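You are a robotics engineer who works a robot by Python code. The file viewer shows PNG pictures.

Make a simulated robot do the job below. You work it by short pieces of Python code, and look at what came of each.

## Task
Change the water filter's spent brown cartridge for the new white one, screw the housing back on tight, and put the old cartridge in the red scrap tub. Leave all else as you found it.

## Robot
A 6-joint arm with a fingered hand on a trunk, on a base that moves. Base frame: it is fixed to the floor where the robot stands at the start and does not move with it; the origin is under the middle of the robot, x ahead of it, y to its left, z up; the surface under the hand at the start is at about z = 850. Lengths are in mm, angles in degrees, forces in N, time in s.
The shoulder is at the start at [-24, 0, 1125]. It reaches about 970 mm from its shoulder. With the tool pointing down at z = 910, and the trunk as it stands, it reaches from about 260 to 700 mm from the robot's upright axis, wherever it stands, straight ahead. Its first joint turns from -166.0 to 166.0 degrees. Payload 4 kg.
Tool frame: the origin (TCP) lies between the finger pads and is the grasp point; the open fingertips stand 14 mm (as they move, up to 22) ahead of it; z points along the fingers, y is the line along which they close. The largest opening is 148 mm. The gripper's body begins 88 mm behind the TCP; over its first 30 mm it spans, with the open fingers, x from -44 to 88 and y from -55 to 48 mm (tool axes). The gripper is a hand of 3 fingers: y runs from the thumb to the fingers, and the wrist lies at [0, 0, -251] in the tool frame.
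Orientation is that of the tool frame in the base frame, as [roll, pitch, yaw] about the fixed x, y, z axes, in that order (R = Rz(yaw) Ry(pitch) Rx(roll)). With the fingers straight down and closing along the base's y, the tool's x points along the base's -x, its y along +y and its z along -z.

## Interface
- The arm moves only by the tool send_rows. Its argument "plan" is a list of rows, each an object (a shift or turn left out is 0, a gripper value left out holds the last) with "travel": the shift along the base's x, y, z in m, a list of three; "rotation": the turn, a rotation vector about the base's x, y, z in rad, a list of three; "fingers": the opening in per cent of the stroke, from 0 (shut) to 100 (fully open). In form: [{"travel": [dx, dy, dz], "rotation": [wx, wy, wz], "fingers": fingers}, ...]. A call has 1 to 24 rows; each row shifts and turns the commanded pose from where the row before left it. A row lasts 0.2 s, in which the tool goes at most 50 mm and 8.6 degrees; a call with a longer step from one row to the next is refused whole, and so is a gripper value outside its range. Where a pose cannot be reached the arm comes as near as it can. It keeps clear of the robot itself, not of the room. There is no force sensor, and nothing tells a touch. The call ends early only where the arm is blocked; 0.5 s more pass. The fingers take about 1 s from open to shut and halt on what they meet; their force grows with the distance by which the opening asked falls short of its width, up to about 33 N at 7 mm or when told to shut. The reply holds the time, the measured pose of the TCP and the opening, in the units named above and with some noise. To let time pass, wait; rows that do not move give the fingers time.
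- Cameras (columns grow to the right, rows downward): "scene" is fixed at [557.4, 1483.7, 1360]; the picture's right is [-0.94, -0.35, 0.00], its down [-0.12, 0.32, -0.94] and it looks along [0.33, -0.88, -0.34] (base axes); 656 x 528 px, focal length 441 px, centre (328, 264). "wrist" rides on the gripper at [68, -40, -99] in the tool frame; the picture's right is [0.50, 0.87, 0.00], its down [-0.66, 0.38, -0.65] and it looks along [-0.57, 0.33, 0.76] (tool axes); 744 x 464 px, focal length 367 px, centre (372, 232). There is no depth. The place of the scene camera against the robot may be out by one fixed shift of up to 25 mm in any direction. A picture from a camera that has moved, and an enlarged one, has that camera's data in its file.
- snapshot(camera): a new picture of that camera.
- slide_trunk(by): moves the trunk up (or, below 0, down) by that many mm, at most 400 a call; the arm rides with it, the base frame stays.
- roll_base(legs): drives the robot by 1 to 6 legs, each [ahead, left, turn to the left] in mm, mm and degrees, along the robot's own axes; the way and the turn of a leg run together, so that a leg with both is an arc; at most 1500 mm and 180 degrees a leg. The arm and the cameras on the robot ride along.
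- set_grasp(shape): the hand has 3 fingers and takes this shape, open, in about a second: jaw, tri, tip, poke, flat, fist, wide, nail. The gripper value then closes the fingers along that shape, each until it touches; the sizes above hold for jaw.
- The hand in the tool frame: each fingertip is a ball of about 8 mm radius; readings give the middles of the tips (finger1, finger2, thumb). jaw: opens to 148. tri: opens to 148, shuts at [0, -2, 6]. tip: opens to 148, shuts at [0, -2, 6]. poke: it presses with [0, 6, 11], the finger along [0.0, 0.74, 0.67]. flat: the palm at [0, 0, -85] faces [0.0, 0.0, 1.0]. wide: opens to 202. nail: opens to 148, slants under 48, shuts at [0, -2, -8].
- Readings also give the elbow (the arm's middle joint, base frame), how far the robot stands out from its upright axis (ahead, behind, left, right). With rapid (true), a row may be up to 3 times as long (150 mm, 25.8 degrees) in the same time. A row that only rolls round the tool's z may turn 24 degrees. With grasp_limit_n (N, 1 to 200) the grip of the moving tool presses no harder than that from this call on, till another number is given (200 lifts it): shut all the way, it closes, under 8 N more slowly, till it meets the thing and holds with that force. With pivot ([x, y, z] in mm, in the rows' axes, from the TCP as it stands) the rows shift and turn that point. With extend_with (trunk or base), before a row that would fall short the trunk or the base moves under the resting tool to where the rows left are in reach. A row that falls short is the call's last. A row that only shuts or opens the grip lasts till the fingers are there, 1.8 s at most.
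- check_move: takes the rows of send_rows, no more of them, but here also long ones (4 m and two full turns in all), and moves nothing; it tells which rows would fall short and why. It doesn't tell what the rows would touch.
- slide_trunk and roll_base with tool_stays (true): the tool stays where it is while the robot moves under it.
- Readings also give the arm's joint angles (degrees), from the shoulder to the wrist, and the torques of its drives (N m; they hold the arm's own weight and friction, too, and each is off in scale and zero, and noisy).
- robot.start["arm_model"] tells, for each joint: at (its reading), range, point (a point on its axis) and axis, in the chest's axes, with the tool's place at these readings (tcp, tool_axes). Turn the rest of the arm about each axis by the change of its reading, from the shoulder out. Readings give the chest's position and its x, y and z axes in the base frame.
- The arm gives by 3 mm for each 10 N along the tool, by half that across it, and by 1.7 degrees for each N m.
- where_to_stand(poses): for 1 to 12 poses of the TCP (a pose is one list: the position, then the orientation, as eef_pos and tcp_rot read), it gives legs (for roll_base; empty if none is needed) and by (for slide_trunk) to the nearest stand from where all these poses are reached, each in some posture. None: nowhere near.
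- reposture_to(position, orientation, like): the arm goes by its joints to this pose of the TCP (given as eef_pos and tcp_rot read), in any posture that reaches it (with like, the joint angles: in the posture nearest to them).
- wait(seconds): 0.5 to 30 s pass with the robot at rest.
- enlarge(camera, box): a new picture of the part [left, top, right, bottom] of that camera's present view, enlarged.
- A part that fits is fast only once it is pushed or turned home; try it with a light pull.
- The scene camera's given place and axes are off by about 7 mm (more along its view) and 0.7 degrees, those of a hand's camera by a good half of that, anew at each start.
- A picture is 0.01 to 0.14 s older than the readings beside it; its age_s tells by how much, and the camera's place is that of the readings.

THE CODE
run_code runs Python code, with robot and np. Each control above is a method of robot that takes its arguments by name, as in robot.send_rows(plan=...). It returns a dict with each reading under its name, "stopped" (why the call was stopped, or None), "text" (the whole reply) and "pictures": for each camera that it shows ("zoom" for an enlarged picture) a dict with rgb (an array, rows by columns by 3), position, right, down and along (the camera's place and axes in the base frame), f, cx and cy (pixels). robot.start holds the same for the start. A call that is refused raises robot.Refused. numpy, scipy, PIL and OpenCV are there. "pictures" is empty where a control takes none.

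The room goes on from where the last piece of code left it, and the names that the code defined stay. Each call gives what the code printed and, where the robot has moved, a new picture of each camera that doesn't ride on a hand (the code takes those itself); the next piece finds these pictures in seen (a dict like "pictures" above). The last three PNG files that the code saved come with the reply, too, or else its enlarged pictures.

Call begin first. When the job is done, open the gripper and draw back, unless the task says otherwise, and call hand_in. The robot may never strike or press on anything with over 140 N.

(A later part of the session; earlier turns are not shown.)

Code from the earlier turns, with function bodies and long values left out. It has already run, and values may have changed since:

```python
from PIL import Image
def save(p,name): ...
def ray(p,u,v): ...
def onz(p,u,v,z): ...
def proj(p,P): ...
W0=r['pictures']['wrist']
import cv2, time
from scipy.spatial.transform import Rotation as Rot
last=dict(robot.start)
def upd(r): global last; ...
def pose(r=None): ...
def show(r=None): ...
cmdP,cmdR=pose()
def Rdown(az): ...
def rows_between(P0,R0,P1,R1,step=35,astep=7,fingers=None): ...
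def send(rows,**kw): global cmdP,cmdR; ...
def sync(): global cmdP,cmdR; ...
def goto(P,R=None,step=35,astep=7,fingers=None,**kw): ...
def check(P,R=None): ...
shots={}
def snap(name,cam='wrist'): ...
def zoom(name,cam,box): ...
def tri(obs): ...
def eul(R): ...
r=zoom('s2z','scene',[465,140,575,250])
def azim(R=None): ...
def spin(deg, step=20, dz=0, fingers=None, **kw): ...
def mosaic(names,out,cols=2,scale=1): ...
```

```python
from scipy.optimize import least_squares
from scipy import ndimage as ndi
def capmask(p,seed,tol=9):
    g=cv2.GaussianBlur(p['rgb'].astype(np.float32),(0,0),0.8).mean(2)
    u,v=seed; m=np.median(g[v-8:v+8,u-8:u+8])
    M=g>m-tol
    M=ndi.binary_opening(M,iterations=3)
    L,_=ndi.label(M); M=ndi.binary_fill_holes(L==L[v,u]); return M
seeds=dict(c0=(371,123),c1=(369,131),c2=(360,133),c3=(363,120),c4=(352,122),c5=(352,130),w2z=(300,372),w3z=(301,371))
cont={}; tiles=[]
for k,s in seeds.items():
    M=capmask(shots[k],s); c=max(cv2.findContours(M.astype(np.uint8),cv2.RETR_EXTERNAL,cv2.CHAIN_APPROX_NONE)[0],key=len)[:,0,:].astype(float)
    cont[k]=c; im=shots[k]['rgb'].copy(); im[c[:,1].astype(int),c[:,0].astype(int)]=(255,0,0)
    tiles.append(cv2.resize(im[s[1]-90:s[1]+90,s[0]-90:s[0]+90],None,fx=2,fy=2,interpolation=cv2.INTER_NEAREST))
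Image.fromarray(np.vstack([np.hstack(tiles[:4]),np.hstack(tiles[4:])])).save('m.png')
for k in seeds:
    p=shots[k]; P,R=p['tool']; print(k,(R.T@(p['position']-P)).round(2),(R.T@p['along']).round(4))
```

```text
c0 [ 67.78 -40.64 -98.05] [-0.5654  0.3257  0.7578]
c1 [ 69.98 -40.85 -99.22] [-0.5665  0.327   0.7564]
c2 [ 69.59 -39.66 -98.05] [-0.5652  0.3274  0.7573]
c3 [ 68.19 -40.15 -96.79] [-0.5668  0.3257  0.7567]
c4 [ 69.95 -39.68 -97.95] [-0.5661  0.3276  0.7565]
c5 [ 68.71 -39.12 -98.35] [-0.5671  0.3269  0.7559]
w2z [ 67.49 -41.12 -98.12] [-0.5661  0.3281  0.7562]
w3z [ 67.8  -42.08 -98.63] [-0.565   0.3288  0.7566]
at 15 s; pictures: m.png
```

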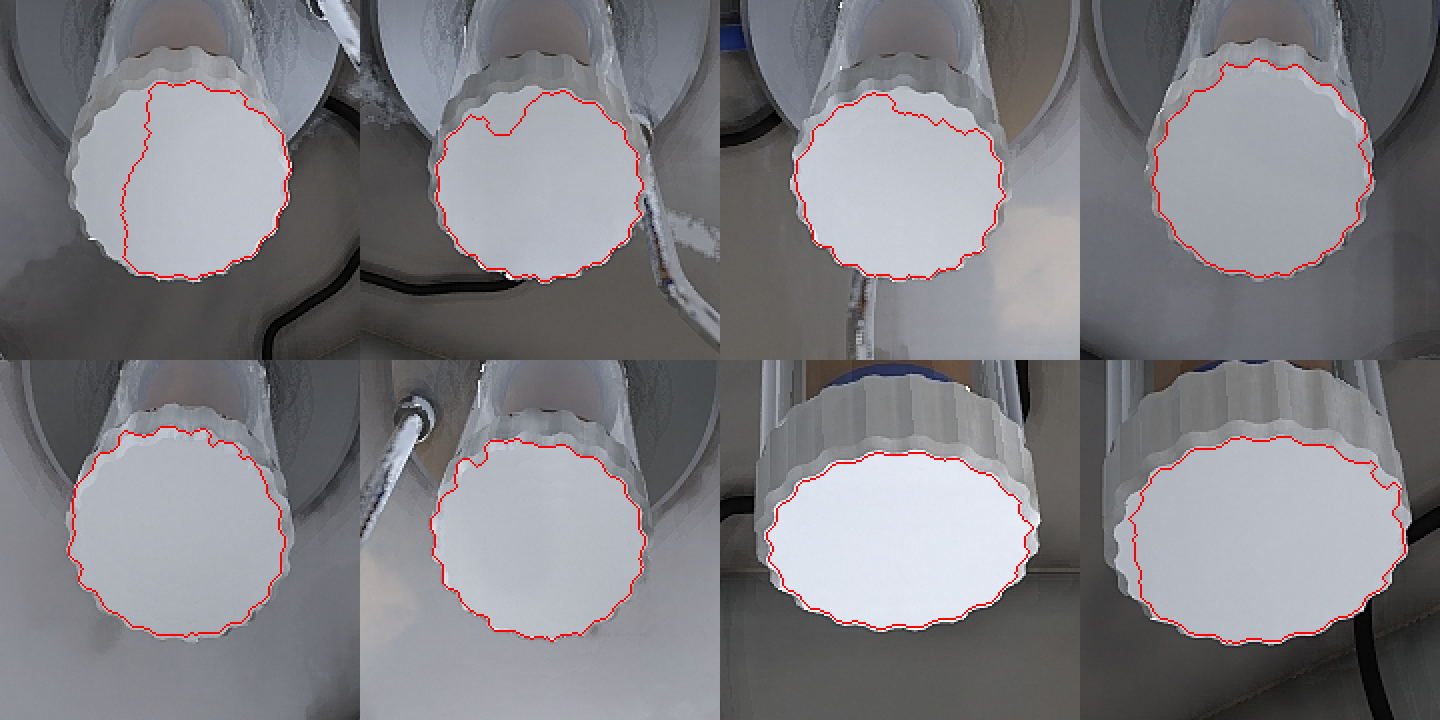

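```python
AL=np.array([-0.5662,0.3269,0.7567]); RT=np.array([0.5,0.866,0]); DN=np.cross(AL,RT); CP=np.array([68.4,-39.5,-98.5])
Rc=np.c_[RT,DN,AL]   # camera axes in the tool frame
cal=np.zeros(6)
def fix(p,c=None):
    c=cal if c is None else c
    Rw=np.c_[p['right'],p['down'],p['along']]
    q=dict(p); q['position']=np.array(p['position'])+Rw@c[:3]
    R2=Rw@Rot.from_rotvec(np.radians(c[3:])).as_matrix()
    q['right'],q['down'],q['along']=R2[:,0],R2[:,1],R2[:,2]; return q
def onz_many(p,uv,z):
    d=np.array(p['along'])[None]+np.outer((uv[:,0]-p['cx'])/p['f'],p['right'])+np.outer((uv[:,1]-p['cy'])/p['f'],p['down'])
    o=np.array(p['position']); return o+d*((z-o[2])/d[:,2])[:,None]
pts={'T':[('c1',690,69),('c2',469,262),('c4',17,34),('c5',230,248),('w0',294,302)],
 'sockA':[('w2',318,411),('w3',427,399),('c0',418,400)],
 'sockB':[('w2',322,349),('w3',419,337),('c0',409,311),('c1',179,264)],
 'jar':[('w2',189,322),('w3',282,357),('c0',205,335),('c3',473,347)],
 'tip':[('w2z',547,345),('w3',517,181),('w1z',575,343)],
 'foot':[('w2z',392,207),('w3',443,159),('w1z',440,191),('c0',444,31),('c5',289,68)],
 'stain':[('w0',440,165),('c4',173,263),('c5',416,310)]}
names=list(pts)
X0=np.r_[np.zeros(6),502,-437,1017,28,np.concatenate([tri([(shots[k],u,v) for k,u,v in pts[n]])[0] for n in names])]
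def res(X):
    out=[]; F={k:fix(shots[k],X[:6]) for k in shots if k[0] in 'cw'}
    for k,c in cont.items():
        Q=onz_many(F[k],c[::6]+0.5,X[8]); out.append((np.hypot(Q[:,0]-X[6],Q[:,1]-X[7])-X[9])/0.8*0.35)
    for i,n in enumerate(names):
        for k,u,v in pts[n]:
            out.append((proj(F[k],X[10+3*i:13+3*i])-[u,v])/(1.5*F[k]['f']/366)*(0.3 if n=='stain' else 1))
    out.append(X[:3]/3); out.append(X[3:6]/0.4)
    return np.concatenate(out)
sol=least_squares(res,X0,loss='soft_l1',f_scale=0.7); X=sol.x
print(X[:10].round(2)); 
for i,n in enumerate(names): print(n,X[10+3*i:13+3*i].round(1),[(proj(fix(shots[k],X[:6]),X[10+3*i:13+3*i])-[u,v]).round(1).tolist() for k,u,v in pts[n]])
cal=X[:6].copy()
def fitcirc(Q,r=None):
    f=lambda x: np.hypot(Q[:,0]-x[0],Q[:,1]-x[1])-(x[2] if r is None else r)
    s=least_squares(f,[Q[:,0].mean(),Q[:,1].mean(),25],loss='cauchy',f_scale=0.5); return s.x
for k,c in cont.items(): print(k,fitcirc(onz_many(fix(shots[k]),c+0.5,X[8])).round(2))
for t in robot.start['fingertips']:
    P,R=W0['tool']; print(proj(fix(W0),P+R@np.array(t)).round(1))
```

```text
[ 3.45000e+00 -2.59000e+00 -2.65000e+00  1.40000e-01  7.00000e-01
 -2.30000e-01  5.09680e+02 -4.33820e+02  1.01329e+03  2.62000e+01]
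T [ 584.2 -172.4  865. ] [[-0.2, -1.4], [-0.0, 0.7], [-0.5, 0.4], [-1.7, -0.5], [-1.2, -2.1]]
sockA [ 597.  -615.1 1060.9] [[0.2, -1.5], [-0.4, 0.1], [0.3, 0.6]]
sockB [ 598.  -617.9  976.2] [[1.9, -0.4], [0.1, 0.5], [0.3, 1.1], [-0.2, -1.5]]
jar [ 423.9 -655.  1008.8] [[0.7, -1.4], [-0.2, -0.9], [0.1, 0.2], [0.4, 2.9]]
tip [ 596.9 -359.   977.8] [[-0.5, -0.1], [0.1, -0.3], [-0.0, 0.7]]
foot [ 559.3 -404.5  873.4] [[-3.3, -1.3], [-1.3, -1.9], [-3.6, 2.5], [0.9, 0.1], [-0.8, 0.4]]
stain [ 305.2 -114.   841.3] [[-0.2, -0.3], [-0.7, 0.7], [-0.1, -0.8]]
c0 [ 509.83 -433.55   25.77]
c1 [ 509.95 -434.12   26.26]
c2 [ 508.8  -434.24   26.06]
c3 [ 508.89 -433.47   26.9 ]
c4 [ 510.49 -433.5    26.79]
c5 [ 508.94 -433.68   26.63]
w2z [ 509.34 -433.94   26.05]
w3z [ 509.28 -434.18   26.02]
[600.8 106.3]
[359.3 343.8]
[109.1 105.1]
at 15 s; pictures: none, as the robot has not moved
```

```python
AX=np.array([509.5,-433.8])
def onplane(p,u,v,P0,n):
    o,d=ray(p,u,v); return o+d*((np.array(P0)-o)@n)/(d@n)
foot=np.array([559.3,-404.5,873]); tip=np.array([596.9,-359,978]); dd=(tip-foot)*[1,1,0]; dd/=np.linalg.norm(dd); nn=np.array([-dd[1],dd[0],0])
for u,v in [(405,290),(420,365),(445,390),(470,405),(500,411),(525,405),(545,385)]:
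    P=onplane(fix(shots['w2z']),u,v,foot,nn); print(P.round(1),np.hypot(*(P[:2]-AX)).round(1),np.degrees(np.arctan2(P[1]-AX[1],P[0]-AX[0])).round())
def settle(P,R=None,n=2,tol=0.6,wait=0.5):
    # close the loop on the measured position (free air only)
    for i in range(n):
        ms=[pose()[0]]+[np.array(upd(robot.wait(seconds=wait))['eef_pos']) for _ in range(2)]
        e=np.array(P)-np.mean(ms,0)
        if np.linalg.norm(e)<tol: break
        goto(cmdP+e)
    return e
spin(100,fingers=45); show()
goto(cmdP+np.array([509.5-505.3,-433.8+437,1055-1090.3])); show(); print(last['fingertips'],cmdP,azim())
print(settle([509.5,-433.8,1055])); show(); print(cmdP)
snap('c6'); zoom('s3z','scene',[470,150,570,230])
```

```text
[ 559.3 -404.5  940.9] 57.8 30.0
[ 559.4 -404.3  990. ] 58.0 31.0
[ 564.9 -397.7 1004.5] 66.2 33.0
[ 570.8 -390.6 1012.9] 75.0 35.0
[ 578.4 -381.4 1016.1] 86.6 37.0
[ 585.5 -372.7 1012.9] 97.5 39.0
[ 592.7 -364.1 1001.8] 108.5 40.0
t 16.8 pos [505.2, -437.3, 1090.3] rot [-179.7, 0.1, 0.6] w 77.0 q [41.3, 51.5, 0.0, 43.6, 2.9, 82.1, 47.8] tq [1.01, -25.11, -0.64, -7.65, 0.1, -0.05, -0.01] stop None
t 18.0 pos [511.7, -435.4, 1055.6] rot [-179.7, 0.3, 0.3] w 66.3 q [40.6, 52.9, 0.0, 46.8, 2.9, 77.6, 48.5] tq [1.05, -24.95, -0.5, -7.49, 0.08, -0.1, -0.06] stop None
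[[34.3, 19.3, 5.8], [-35.2, 20.4, 6.1], [-0.4, -42.0, 6.3]] [ 506.2 -433.8 1054.7] -90.00000000000001
[ 1.83333333 -2.93333333  0.73333333]
t 21.2 pos [508.9, -435.0, 1055.2] rot [-179.7, 0.3, 0.3] w 66.3 q [40.8, 52.8, 0.0, 47.1, 2.9, 77.5, 48.3] tq [1.09, -24.43, -0.37, -7.81, 0.01, 0.02, -0.03] stop None
[ 505.96666667 -435.06666667 1054.7       ]
at 21 s; pictures: scene, c6.png, s3z.png
```

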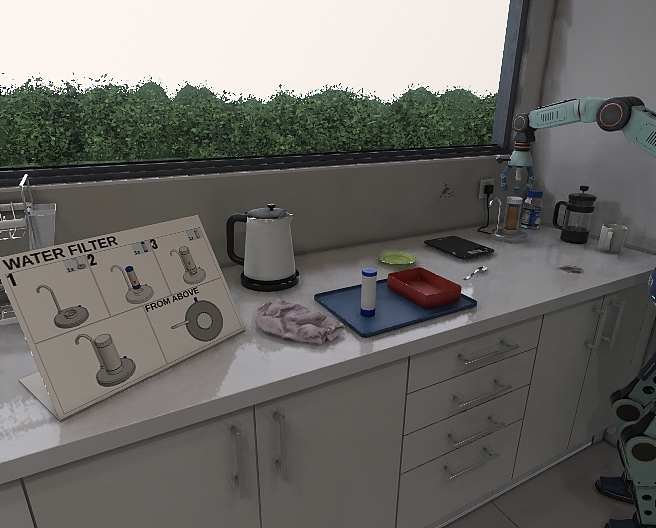

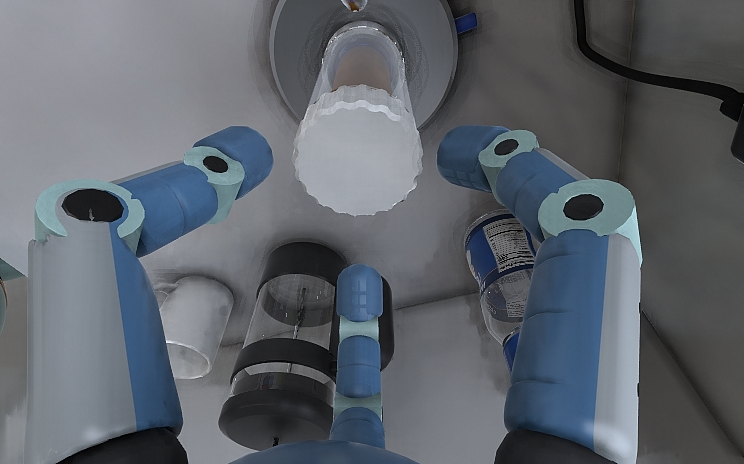

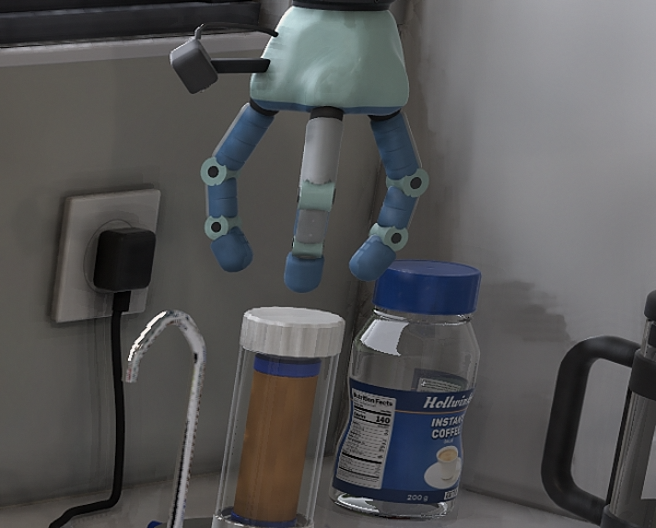

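```python
def tipsW(r=None):
    r=r or last; P,R=pose(r); return [P+R@np.array(t) for t in r['fingertips']]
Z=shots['s3z']; T=tipsW()
for t in T: print(t.round(1),proj(Z,t).round(1))
print('cap',[proj(Z,[*AX,z]).round(1) for z in (1013,1003)])
p=zoom('s4z','scene',[490,172,545,216])
for t in T: print(t.round(1),proj(p,t).round(1))
print('cap',[proj(p,[*AX,z]).round(1) for z in (1013,1003)])
F=fix(shots['c6']); print([proj(F,t).round(1) for t in T])
```

```text
[ 543.3 -454.1 1049.1] [185.2 224.8]
[ 473.8 -455.6 1049.2] [305.1 231.2]
[ 508.2 -393.  1049.1] [245.7 244.7]
cap [array([235.1, 291.9]), array([232.8, 307.9])]
[ 543.3 -454.1 1049.1] [ 98.1 145.1]
[ 473.8 -455.6 1049.2] [316.1 156.6]
[ 508.2 -393.  1049.1] [208.2 181.3]
cap [array([188.9, 267.1]), array([184.8, 296.2])]
[array([463.6, 170. ]), array([361.5, 290.9]), array([247.1, 166.3])]
at 21 s; pictures: s4z.png
```

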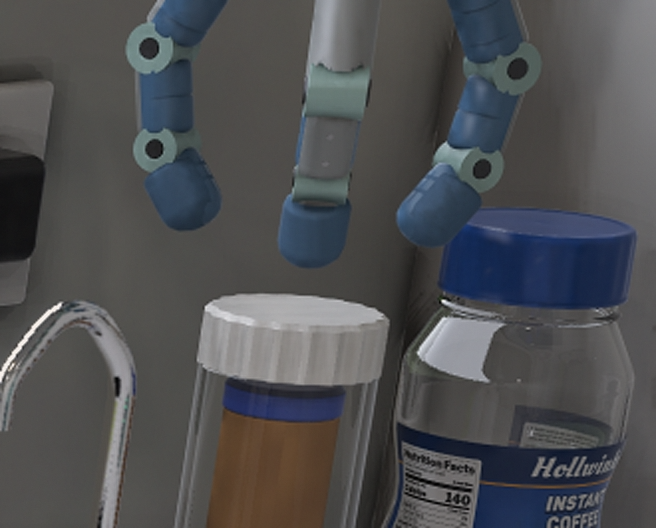

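```python
cal[:3]+=-3.5*np.array([0,-0.654,0.757])
spin(-110,fingers=50); show()
print(settle([509.5,-433.8,1055])); show(); print(cmdP)
goto(cmdP+[0,0,-42],step=12); show()
print(settle([509.5,-433.8,1013])); show(); print(cmdP)
snap('g0'); zoom('s5z','scene',[480,170,570,242])
```

```text
t 22.8 pos [508.7, -434.8, 1054.3] rot [-179.7, 0.3, -109.8] w 73.5 q [40.8, 52.2, 0.0, 48.2, 3.2, 76.3, 158.3] tq [1.34, -25.27, -0.36, -7.51, -0.08, -0.16, -0.1] stop None
[-0.5        -0.46666667 -0.63333333]
t 25.7 pos [509.9, -434.3, 1054.8] rot [-179.7, 0.3, -109.5] w 73.5 q [40.7, 52.1, 0.0, 48.4, 3.1, 76.2, 158.1] tq [0.77, -24.75, -0.5, -7.41, 0.01, -0.16, -0.04] stop None
[ 506.46666667 -434.33333333 1054.63333333]
t 27.0 pos [508.3, -433.1, 1012.6] rot [-179.7, 0.3, -109.5] w 73.5 q [40.6, 53.7, 0.0, 52.2, 3.2, 70.9, 157.9] tq [0.28, -25.03, -0.35, -7.51, -0.01, -0.17, 0.02] stop None
[-1.9         1.          0.06666667]
t 29.9 pos [509.3, -434.7, 1012.0] rot [-179.7, 0.3, -109.5] w 73.5 q [40.7, 53.7, 0.0, 52.2, 3.2, 70.8, 157.9] tq [0.98, -25.14, -0.45, -7.21, -0.02, -0.11, -0.07] stop None
[ 505.5        -434.23333333 1013.16666667]
at 30 s; pictures: scene, g0.png, s5z.png
```

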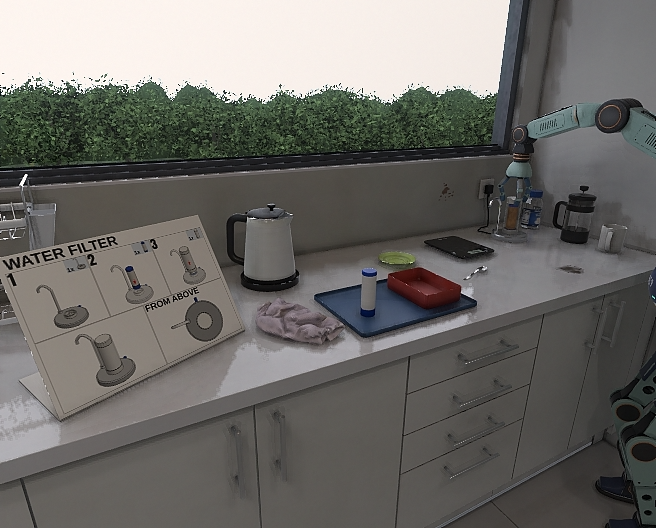

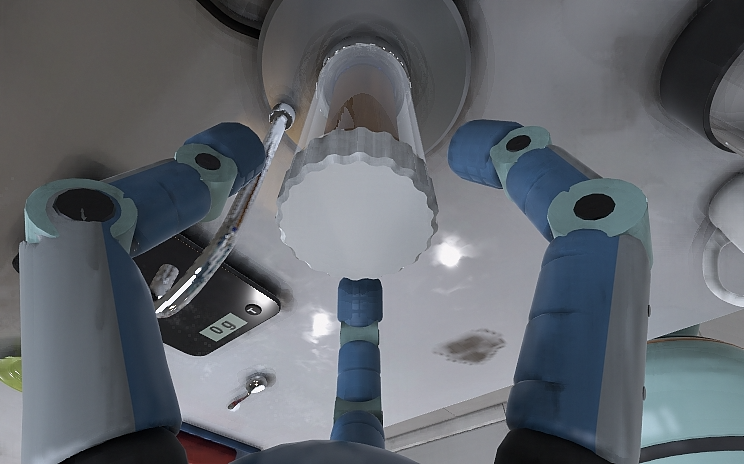

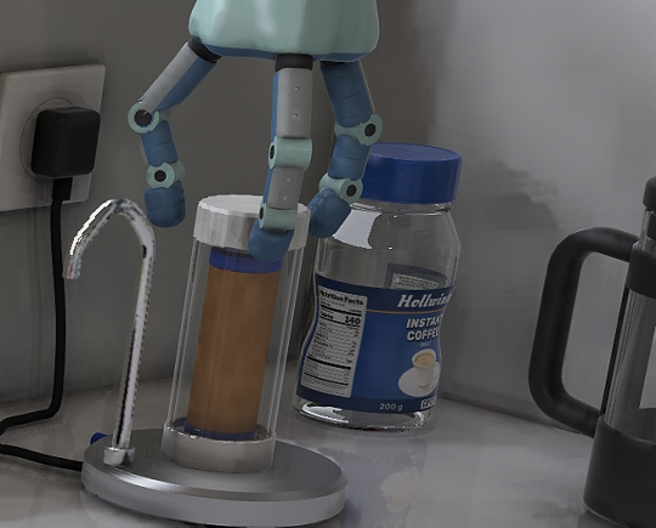

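```python
FB=[485,188,545,248]
zoom('f0','scene',FB)
send([{'fingers':0}]); show(); print(last['fingertips'])
upd(robot.wait(seconds=0.5)); show()
zoom('f1','scene',FB); snap('g1')
for i in range(3):
    spin(8,step=4); show()
zoom('f2','scene',FB); snap('g2')
mosaic(['f0','f1','f2'],'m.png',cols=3)
mosaic(['g1','g2'],'m2.png')
```

```text
t 32.0 pos [508.7, -435.7, 1012.0] rot [-179.8, 0.3, -109.6] w 52.6 q [40.7, 53.7, 0.0, 52.2, 3.2, 70.8, 158.0] tq [-0.46, -28.24, -0.5, -8.27, 0.14, 0.45, -0.09] stop None
[[28.0, 16.5, 5.0], [-29.1, 16.7, 5.6], [-0.1, -32.6, 5.5]]
t 32.5 pos [508.8, -435.7, 1012.0] rot [-179.7, 0.3, -109.7] w 52.6 q [40.6, 53.7, 0.0, 52.3, 3.2, 70.8, 158.0] tq [-0.05, -28.09, -0.44, -8.56, 0.3, 0.39, -0.09] stop None
t 33.4 pos [509.6, -435.2, 1012.6] rot [-179.8, 0.3, -102.3] w 52.6 q [40.7, 54.0, 0.0, 51.8, 3.2, 71.1, 150.6] tq [-1.93, -28.46, -0.3, -8.49, 0.66, 0.23, -0.38] stop None
t 34.2 pos [508.5, -435.7, 1012.5] rot [-180.0, 0.3, -94.2] w 52.7 q [40.7, 53.9, 0.0, 51.8, 3.2, 71.3, 142.6] tq [-0.2, -29.96, -0.5, -9.47, 0.17, 0.18, -0.27] stop None
t 35.0 pos [508.6, -435.3, 1012.5] rot [-179.9, 0.1, -85.9] w 52.8 q [40.6, 53.8, 0.0, 52.1, 3.1, 71.0, 134.4] tq [0.77, -28.96, -0.33, -10.28, 0.03, -0.4, -0.14] stop None
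at 35 s; pictures: scene, g2.png, m.png, m2.png
```

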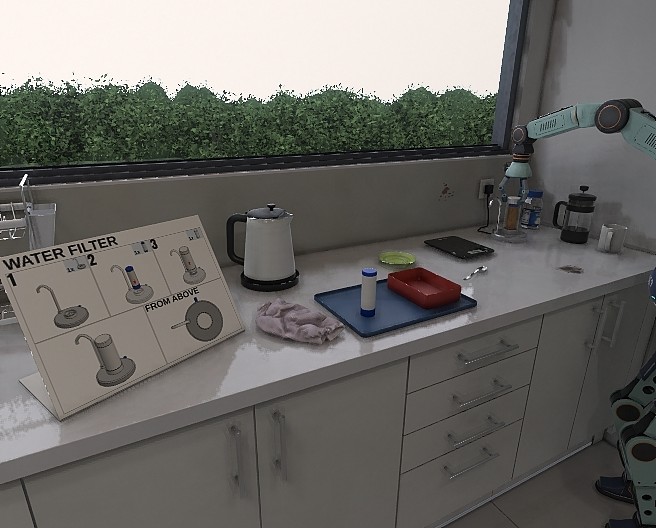

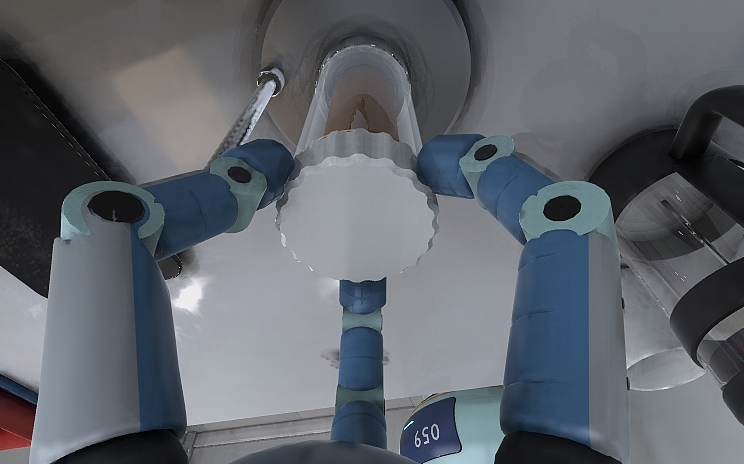

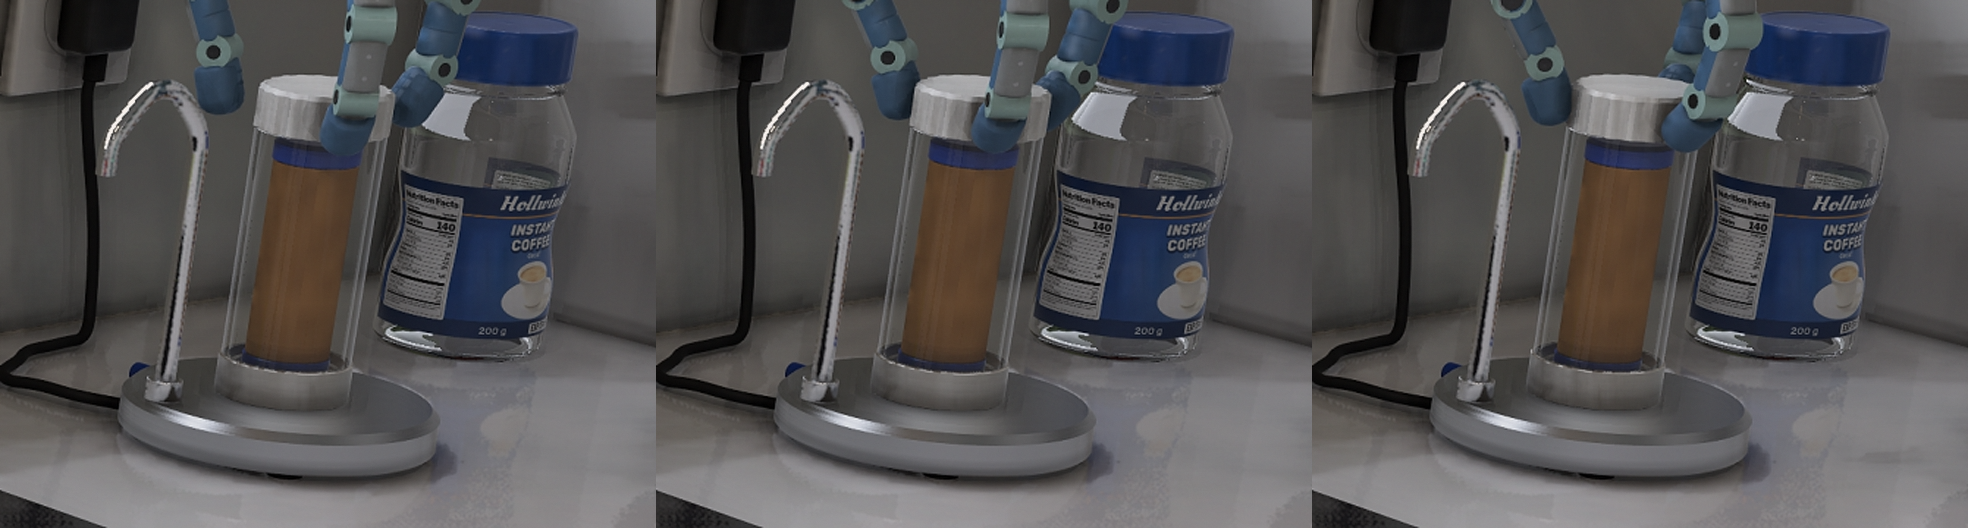

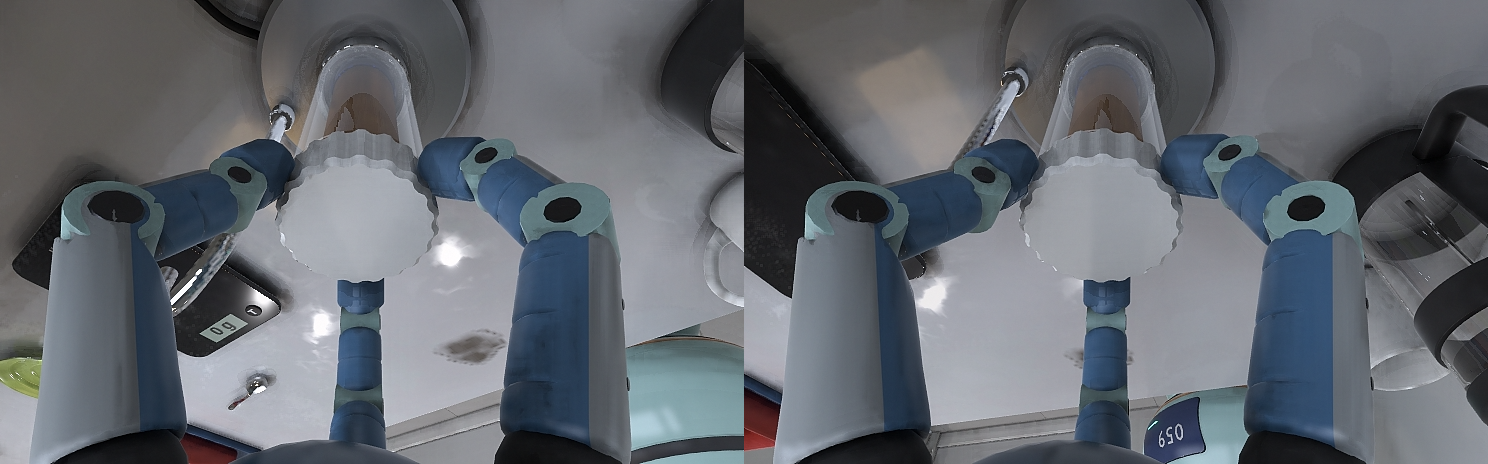

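```python
for i in range(3):
    spin(48,step=8,dz=0.4); show()
zoom('f3','scene',FB); snap('g3')
for i in range(3):
    spin(48,step=8,dz=0.4); show()
zoom('f4','scene',FB); snap('g4')
mosaic(['f2','f3','f4'],'m.png',cols=3)
mosaic(['g3','g4'],'m2.png'); print(cmdP)
```

```text
t 36.6 pos [508.7, -435.4, 1013.0] rot [-179.8, 0.2, -37.6] w 52.8 q [40.6, 54.0, 0.0, 51.5, 3.0, 71.6, 86.1] tq [0.48, -30.2, -0.28, -10.89, 0.24, -0.25, -0.06] stop None
t 38.1 pos [508.4, -433.3, 1011.7] rot [-179.7, 0.2, 10.4] w 52.9 q [40.5, 54.2, 0.0, 51.2, 2.8, 71.9, 38.2] tq [1.15, -31.16, -0.29, -11.03, 0.07, -0.66, -0.1] stop None
t 39.7 pos [508.0, -433.3, 1012.0] rot [-179.6, 0.1, 58.3] w 52.9 q [40.5, 54.1, 0.0, 51.3, 2.7, 71.8, -9.5] tq [2.16, -28.7, -0.21, -10.19, -0.43, -0.22, -0.03] stop None
t 41.3 pos [507.7, -433.6, 1013.7] rot [-179.7, -0.2, 106.4] w 52.9 q [40.5, 53.8, 0.0, 51.8, 2.6, 71.5, -57.6] tq [3.01, -30.76, -0.42, -10.29, -0.66, -0.16, -0.03] stop None
t 42.8 pos [507.7, -433.7, 1014.1] rot [-179.8, -0.2, 154.0] w 52.9 q [40.5, 53.7, 0.0, 51.9, 2.6, 71.4, -105.3] tq [1.13, -31.48, -0.48, -11.33, -0.08, -0.72, -0.12] stop None
t 44.3 pos [509.2, -435.1, 1015.5] rot [-179.9, -0.1, -157.6] w 52.9 q [40.5, 53.6, 0.0, 52.0, 2.7, 71.2, -153.8] tq [1.0, -31.2, -0.55, -11.74, 0.04, -0.8, -0.07] stop None
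[ 505.5        -434.23333333 1015.56666667]
at 44 s; pictures: scene, g4.png, m.png, m2.png
```

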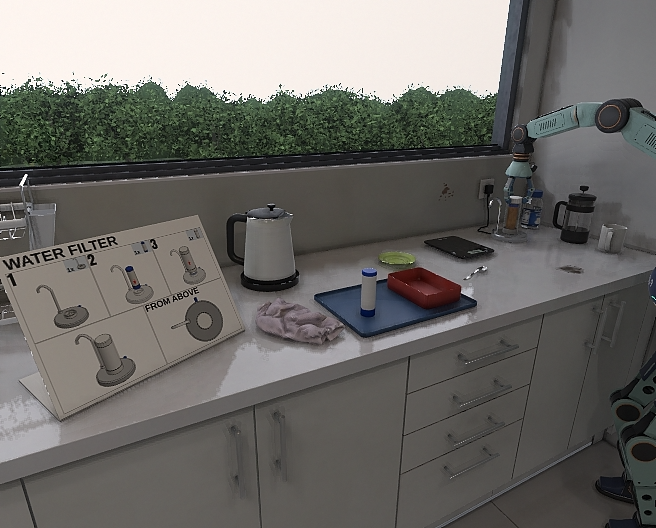

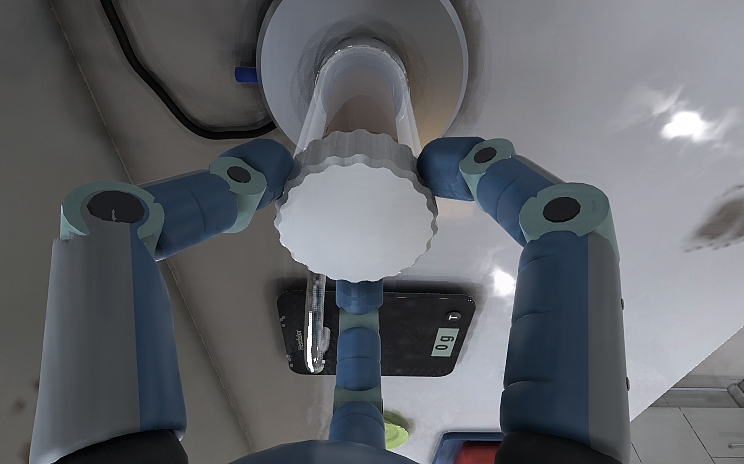

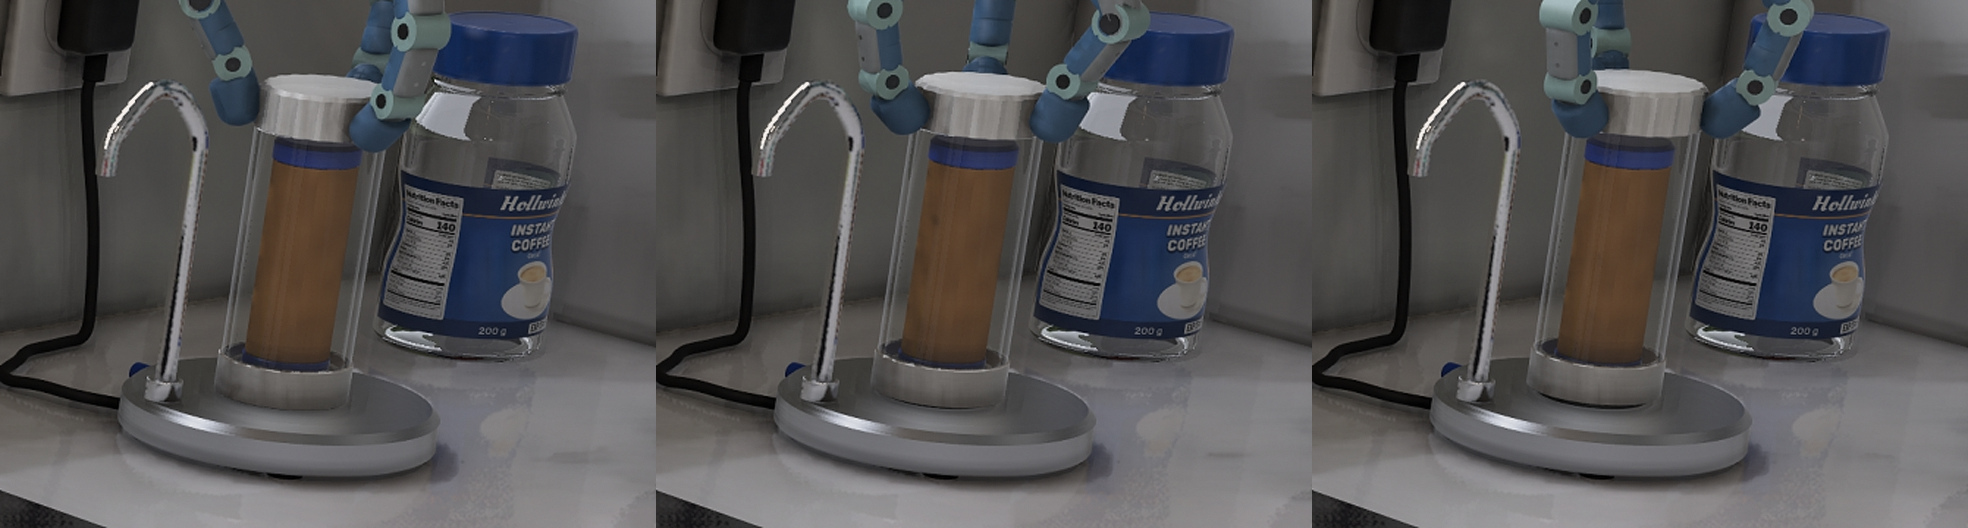

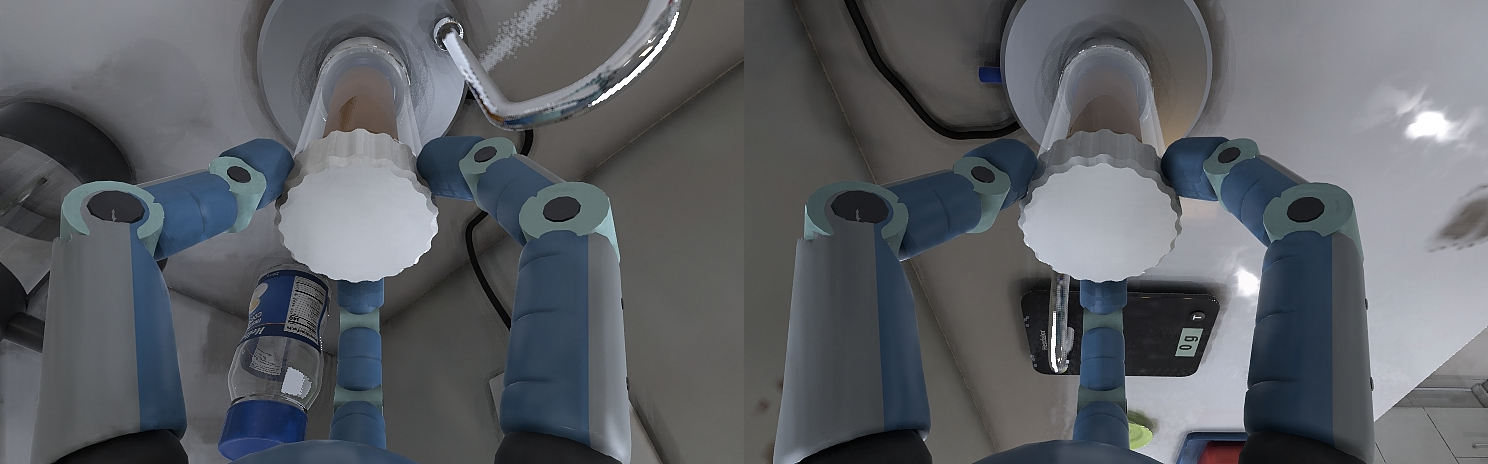

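```python
turned=312
def regrip(deg,dz=0,op=46,up=25):
    send([{'fingers':op}]); send([{},{}])
    goto(cmdP+[0,0,up],step=12)
    spin(deg,step=22)
    goto(cmdP+[0,0,-up+dz],step=12); show()
    send([{'fingers':0}]); send([{},{}]); show()
regrip(-312,dz=-0.5)
for i in range(3):
    spin(48,step=8,dz=0.4); turned+=48; show()
zoom('f5','scene',FB); snap('g5')
mosaic(['f4','f5'],'m.png',cols=2); print(cmdP,turned)
```

```text
t 51.9 pos [508.0, -433.3, 1017.3] rot [-179.9, 0.1, -109.6] w 67.5 q [40.6, 53.6, 0.0, 51.8, 3.1, 71.6, 158.2] tq [0.91, -25.43, -0.32, -7.81, -0.04, -0.14, -0.04] stop None
t 53.7 pos [509.1, -433.5, 1015.9] rot [-179.9, 0.1, -109.6] w 51.7 q [40.6, 53.6, 0.0, 51.7, 3.0, 71.5, 158.1] tq [1.84, -26.2, -0.53, -7.52, -0.36, 0.36, -0.01] stop None
t 55.3 pos [509.0, -433.0, 1016.1] rot [-179.8, -0.1, -61.6] w 52.1 q [40.6, 53.6, 0.0, 51.7, 3.0, 71.6, 110.2] tq [0.22, -24.33, -0.48, -7.39, 0.15, 0.26, -0.09] stop None
t 56.8 pos [508.5, -433.2, 1017.5] rot [-179.8, -0.1, -13.6] w 52.1 q [40.6, 53.6, 0.0, 51.6, 3.0, 71.8, 62.2] tq [0.67, -24.5, -0.36, -7.83, 0.1, 0.05, -0.07] stop None
t 58.4 pos [508.2, -433.5, 1017.9] rot [-179.8, 0.0, 34.5] w 52.1 q [40.6, 53.7, 0.0, 51.4, 2.9, 72.0, 14.1] tq [0.63, -24.51, -0.33, -7.77, 0.06, 0.15, -0.13] stop None
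[ 505.5        -434.23333333 1016.26666667] 456
at 58 s; pictures: scene, f5.png, g5.png, m.png
```

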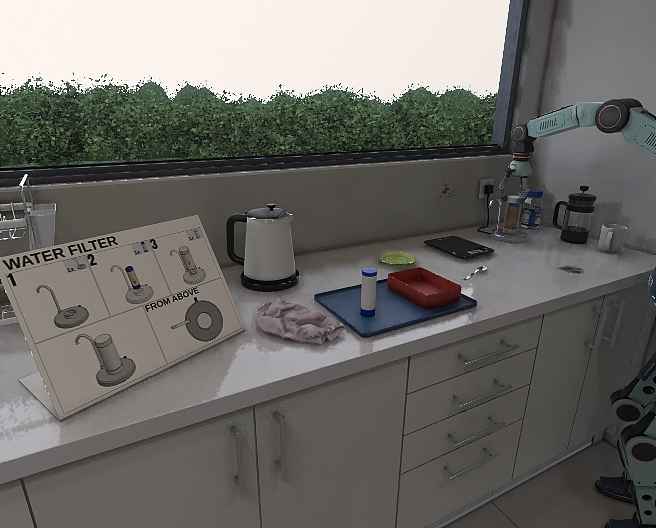

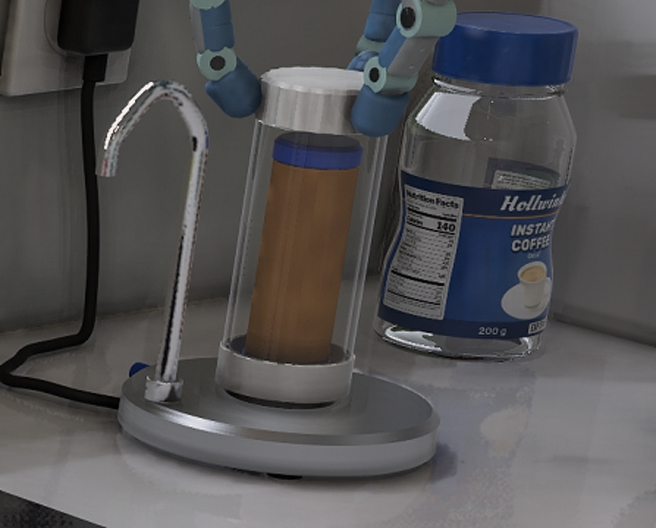

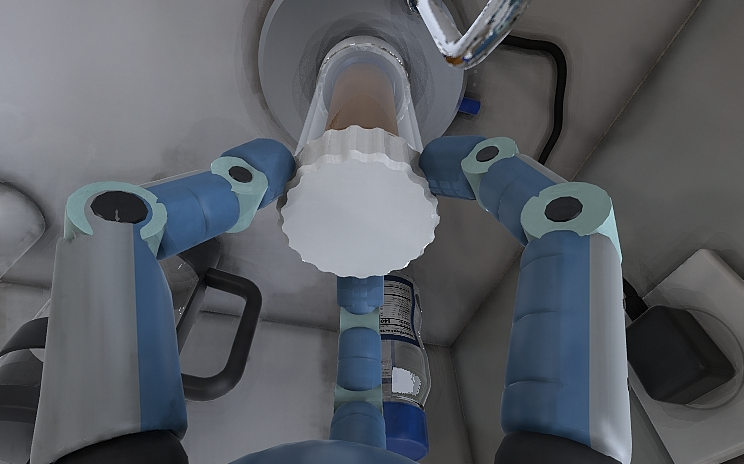

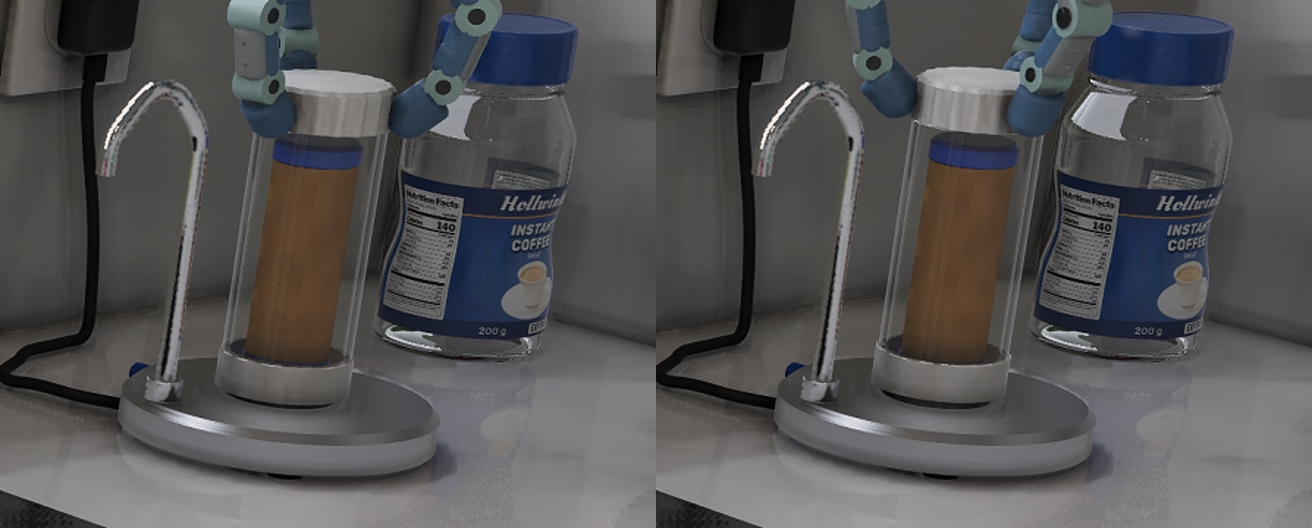

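```python
goto(cmdP+[0,0,1.5]); show()
for i in range(4):
    spin(42,step=7,dz=0.35); turned+=42; show()
zoom('f6','scene',FB); snap('g6')
mosaic(['f5','f6'],'m.png',cols=2); print(cmdP,turned)
```

```text
t 58.6 pos [508.2, -433.6, 1018.0] rot [-179.8, 0.0, 34.4] w 52.1 q [40.6, 53.7, 0.0, 51.3, 2.9, 72.1, 14.2] tq [0.78, -25.98, -0.54, -8.38, 0.12, 0.18, -0.01] stop None
t 60.2 pos [508.2, -434.7, 1018.8] rot [-179.5, 0.0, 76.2] w 52.0 q [40.5, 53.9, 0.0, 50.8, 2.6, 72.5, -27.4] tq [0.78, -28.89, -0.43, -10.54, -0.08, -0.4, -0.06] stop None
t 61.7 pos [508.1, -434.5, 1019.1] rot [-179.7, 0.0, 118.0] w 52.0 q [40.5, 53.5, 0.0, 51.6, 2.5, 71.9, -69.2] tq [0.01, -28.82, -0.55, -8.81, 0.09, 0.28, -0.08] stop None
t 63.2 pos [509.0, -434.0, 1018.9] rot [-179.8, -0.1, 160.1] w 52.0 q [40.5, 53.6, 0.0, 51.4, 2.5, 71.9, -111.2] tq [0.71, -29.39, -0.36, -9.78, -0.03, -0.49, -0.04] stop None
t 64.7 pos [509.1, -433.8, 1019.3] rot [-179.8, 0.1, -157.4] w 51.7 q [40.5, 53.4, 0.0, 51.6, 2.7, 71.7, -153.7] tq [0.95, -29.2, -0.27, -10.09, -0.13, -0.61, -0.1] stop None
[ 505.5        -434.23333333 1019.16666667] 624
at 65 s; pictures: scene, f6.png, g6.png, m.png
```

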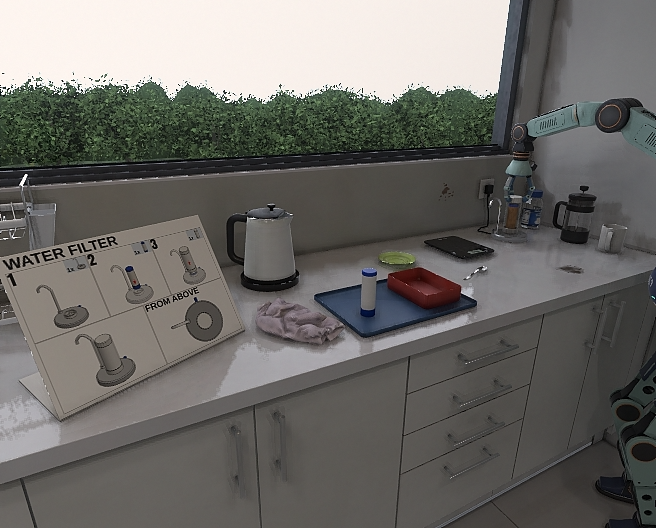

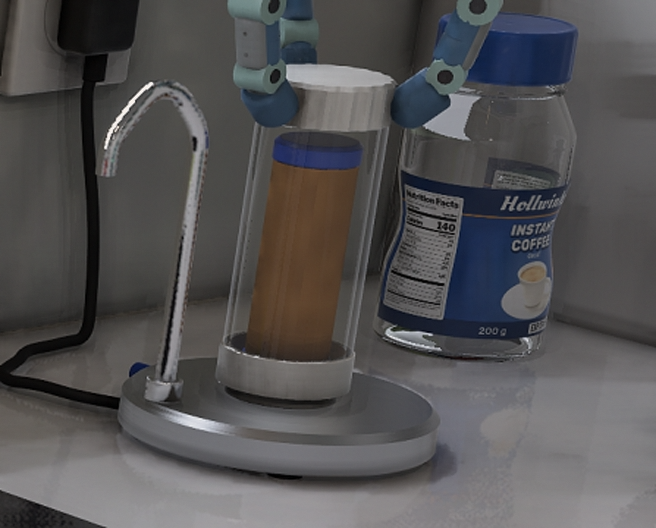

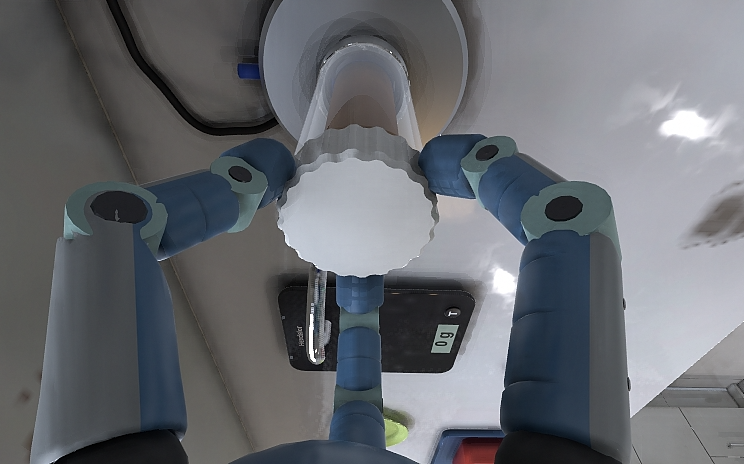

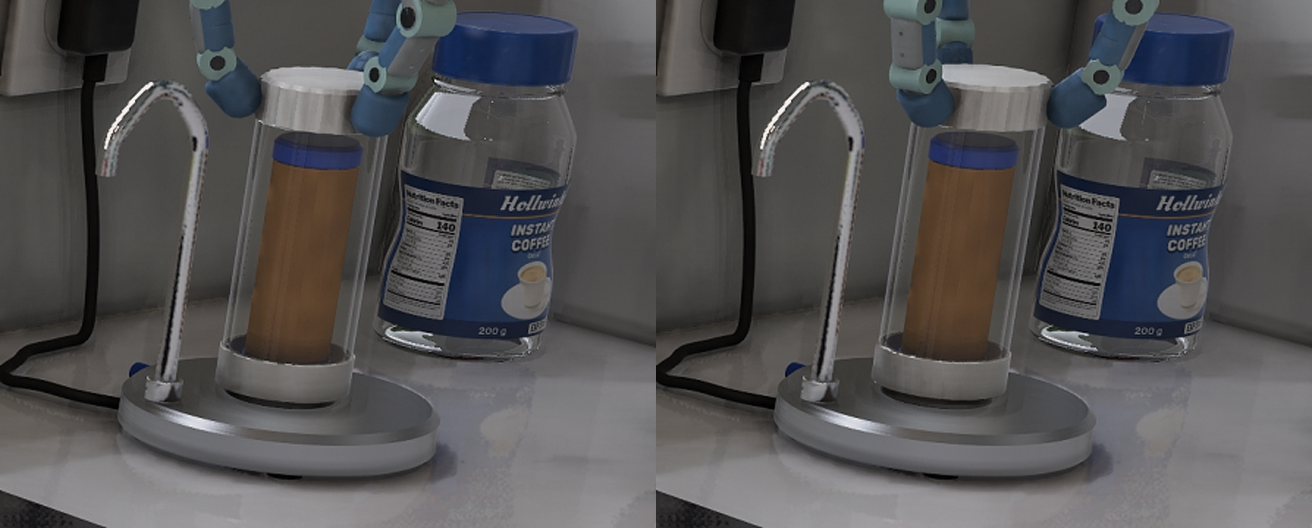

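```python
regrip(-312,dz=-4.5)
goto(cmdP+[0,0,1.5]); show()
for i in range(4):
    spin(39,step=7,dz=0.28); turned+=39; print(turned,end=' '); show()
zoom('f7','scene',FB); snap('g7')
mosaic(['f6','f7'],'m.png',cols=2); print(cmdP,turned)
```

```text
t 71.5 pos [507.7, -434.3, 1018.1] rot [-179.8, 0.3, -109.7] w 68.1 q [40.7, 53.5, 0.0, 52.0, 3.2, 71.4, 158.1] tq [0.6, -25.33, -0.37, -7.35, -0.04, -0.17, -0.03] stop None
t 73.9 pos [508.1, -434.2, 1017.8] rot [-179.6, 0.3, -109.6] w 53.2 q [40.7, 53.5, 0.0, 52.0, 3.2, 71.3, 158.0] tq [2.56, -26.2, -0.35, -8.17, -0.54, 0.22, -0.06] stop None
t 74.4 pos [507.9, -434.1, 1017.9] rot [-179.7, 0.3, -109.7] w 53.2 q [40.7, 53.3, 0.0, 52.3, 3.2, 71.1, 158.0] tq [2.26, -27.52, -0.45, -8.3, -0.44, 0.59, 0.0] stop None
663 t 76.0 pos [508.1, -434.2, 1018.3] rot [-179.8, 0.2, -70.7] w 53.1 q [40.7, 53.7, 0.0, 51.4, 3.1, 71.9, 119.2] tq [1.85, -28.59, -0.39, -10.28, -0.17, -0.27, -0.05] stop None
702 t 77.6 pos [507.6, -433.9, 1018.6] rot [-179.8, 0.3, -31.5] w 53.1 q [40.6, 53.7, 0.0, 51.4, 3.0, 72.1, 80.1] tq [0.58, -28.58, -0.2, -9.22, 0.02, 0.29, -0.1] stop None
741 t 79.1 pos [508.2, -433.6, 1017.9] rot [-179.6, 0.3, 7.3] w 53.1 q [40.5, 53.8, 0.0, 51.0, 2.8, 72.4, 41.5] tq [0.02, -28.32, -0.46, -9.66, 0.24, 0.26, -0.1] stop None
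780 t 80.6 pos [508.3, -433.7, 1018.1] rot [-179.8, 0.3, 46.3] w 53.1 q [40.5, 53.9, 0.0, 50.8, 2.6, 72.4, 2.4] tq [0.74, -26.96, -0.53, -9.43, -0.12, -0.09, -0.08] stop None
[ 505.5        -434.23333333 1017.28666667] 780
at 81 s; pictures: scene, f7.png, g7.png, m.png
```

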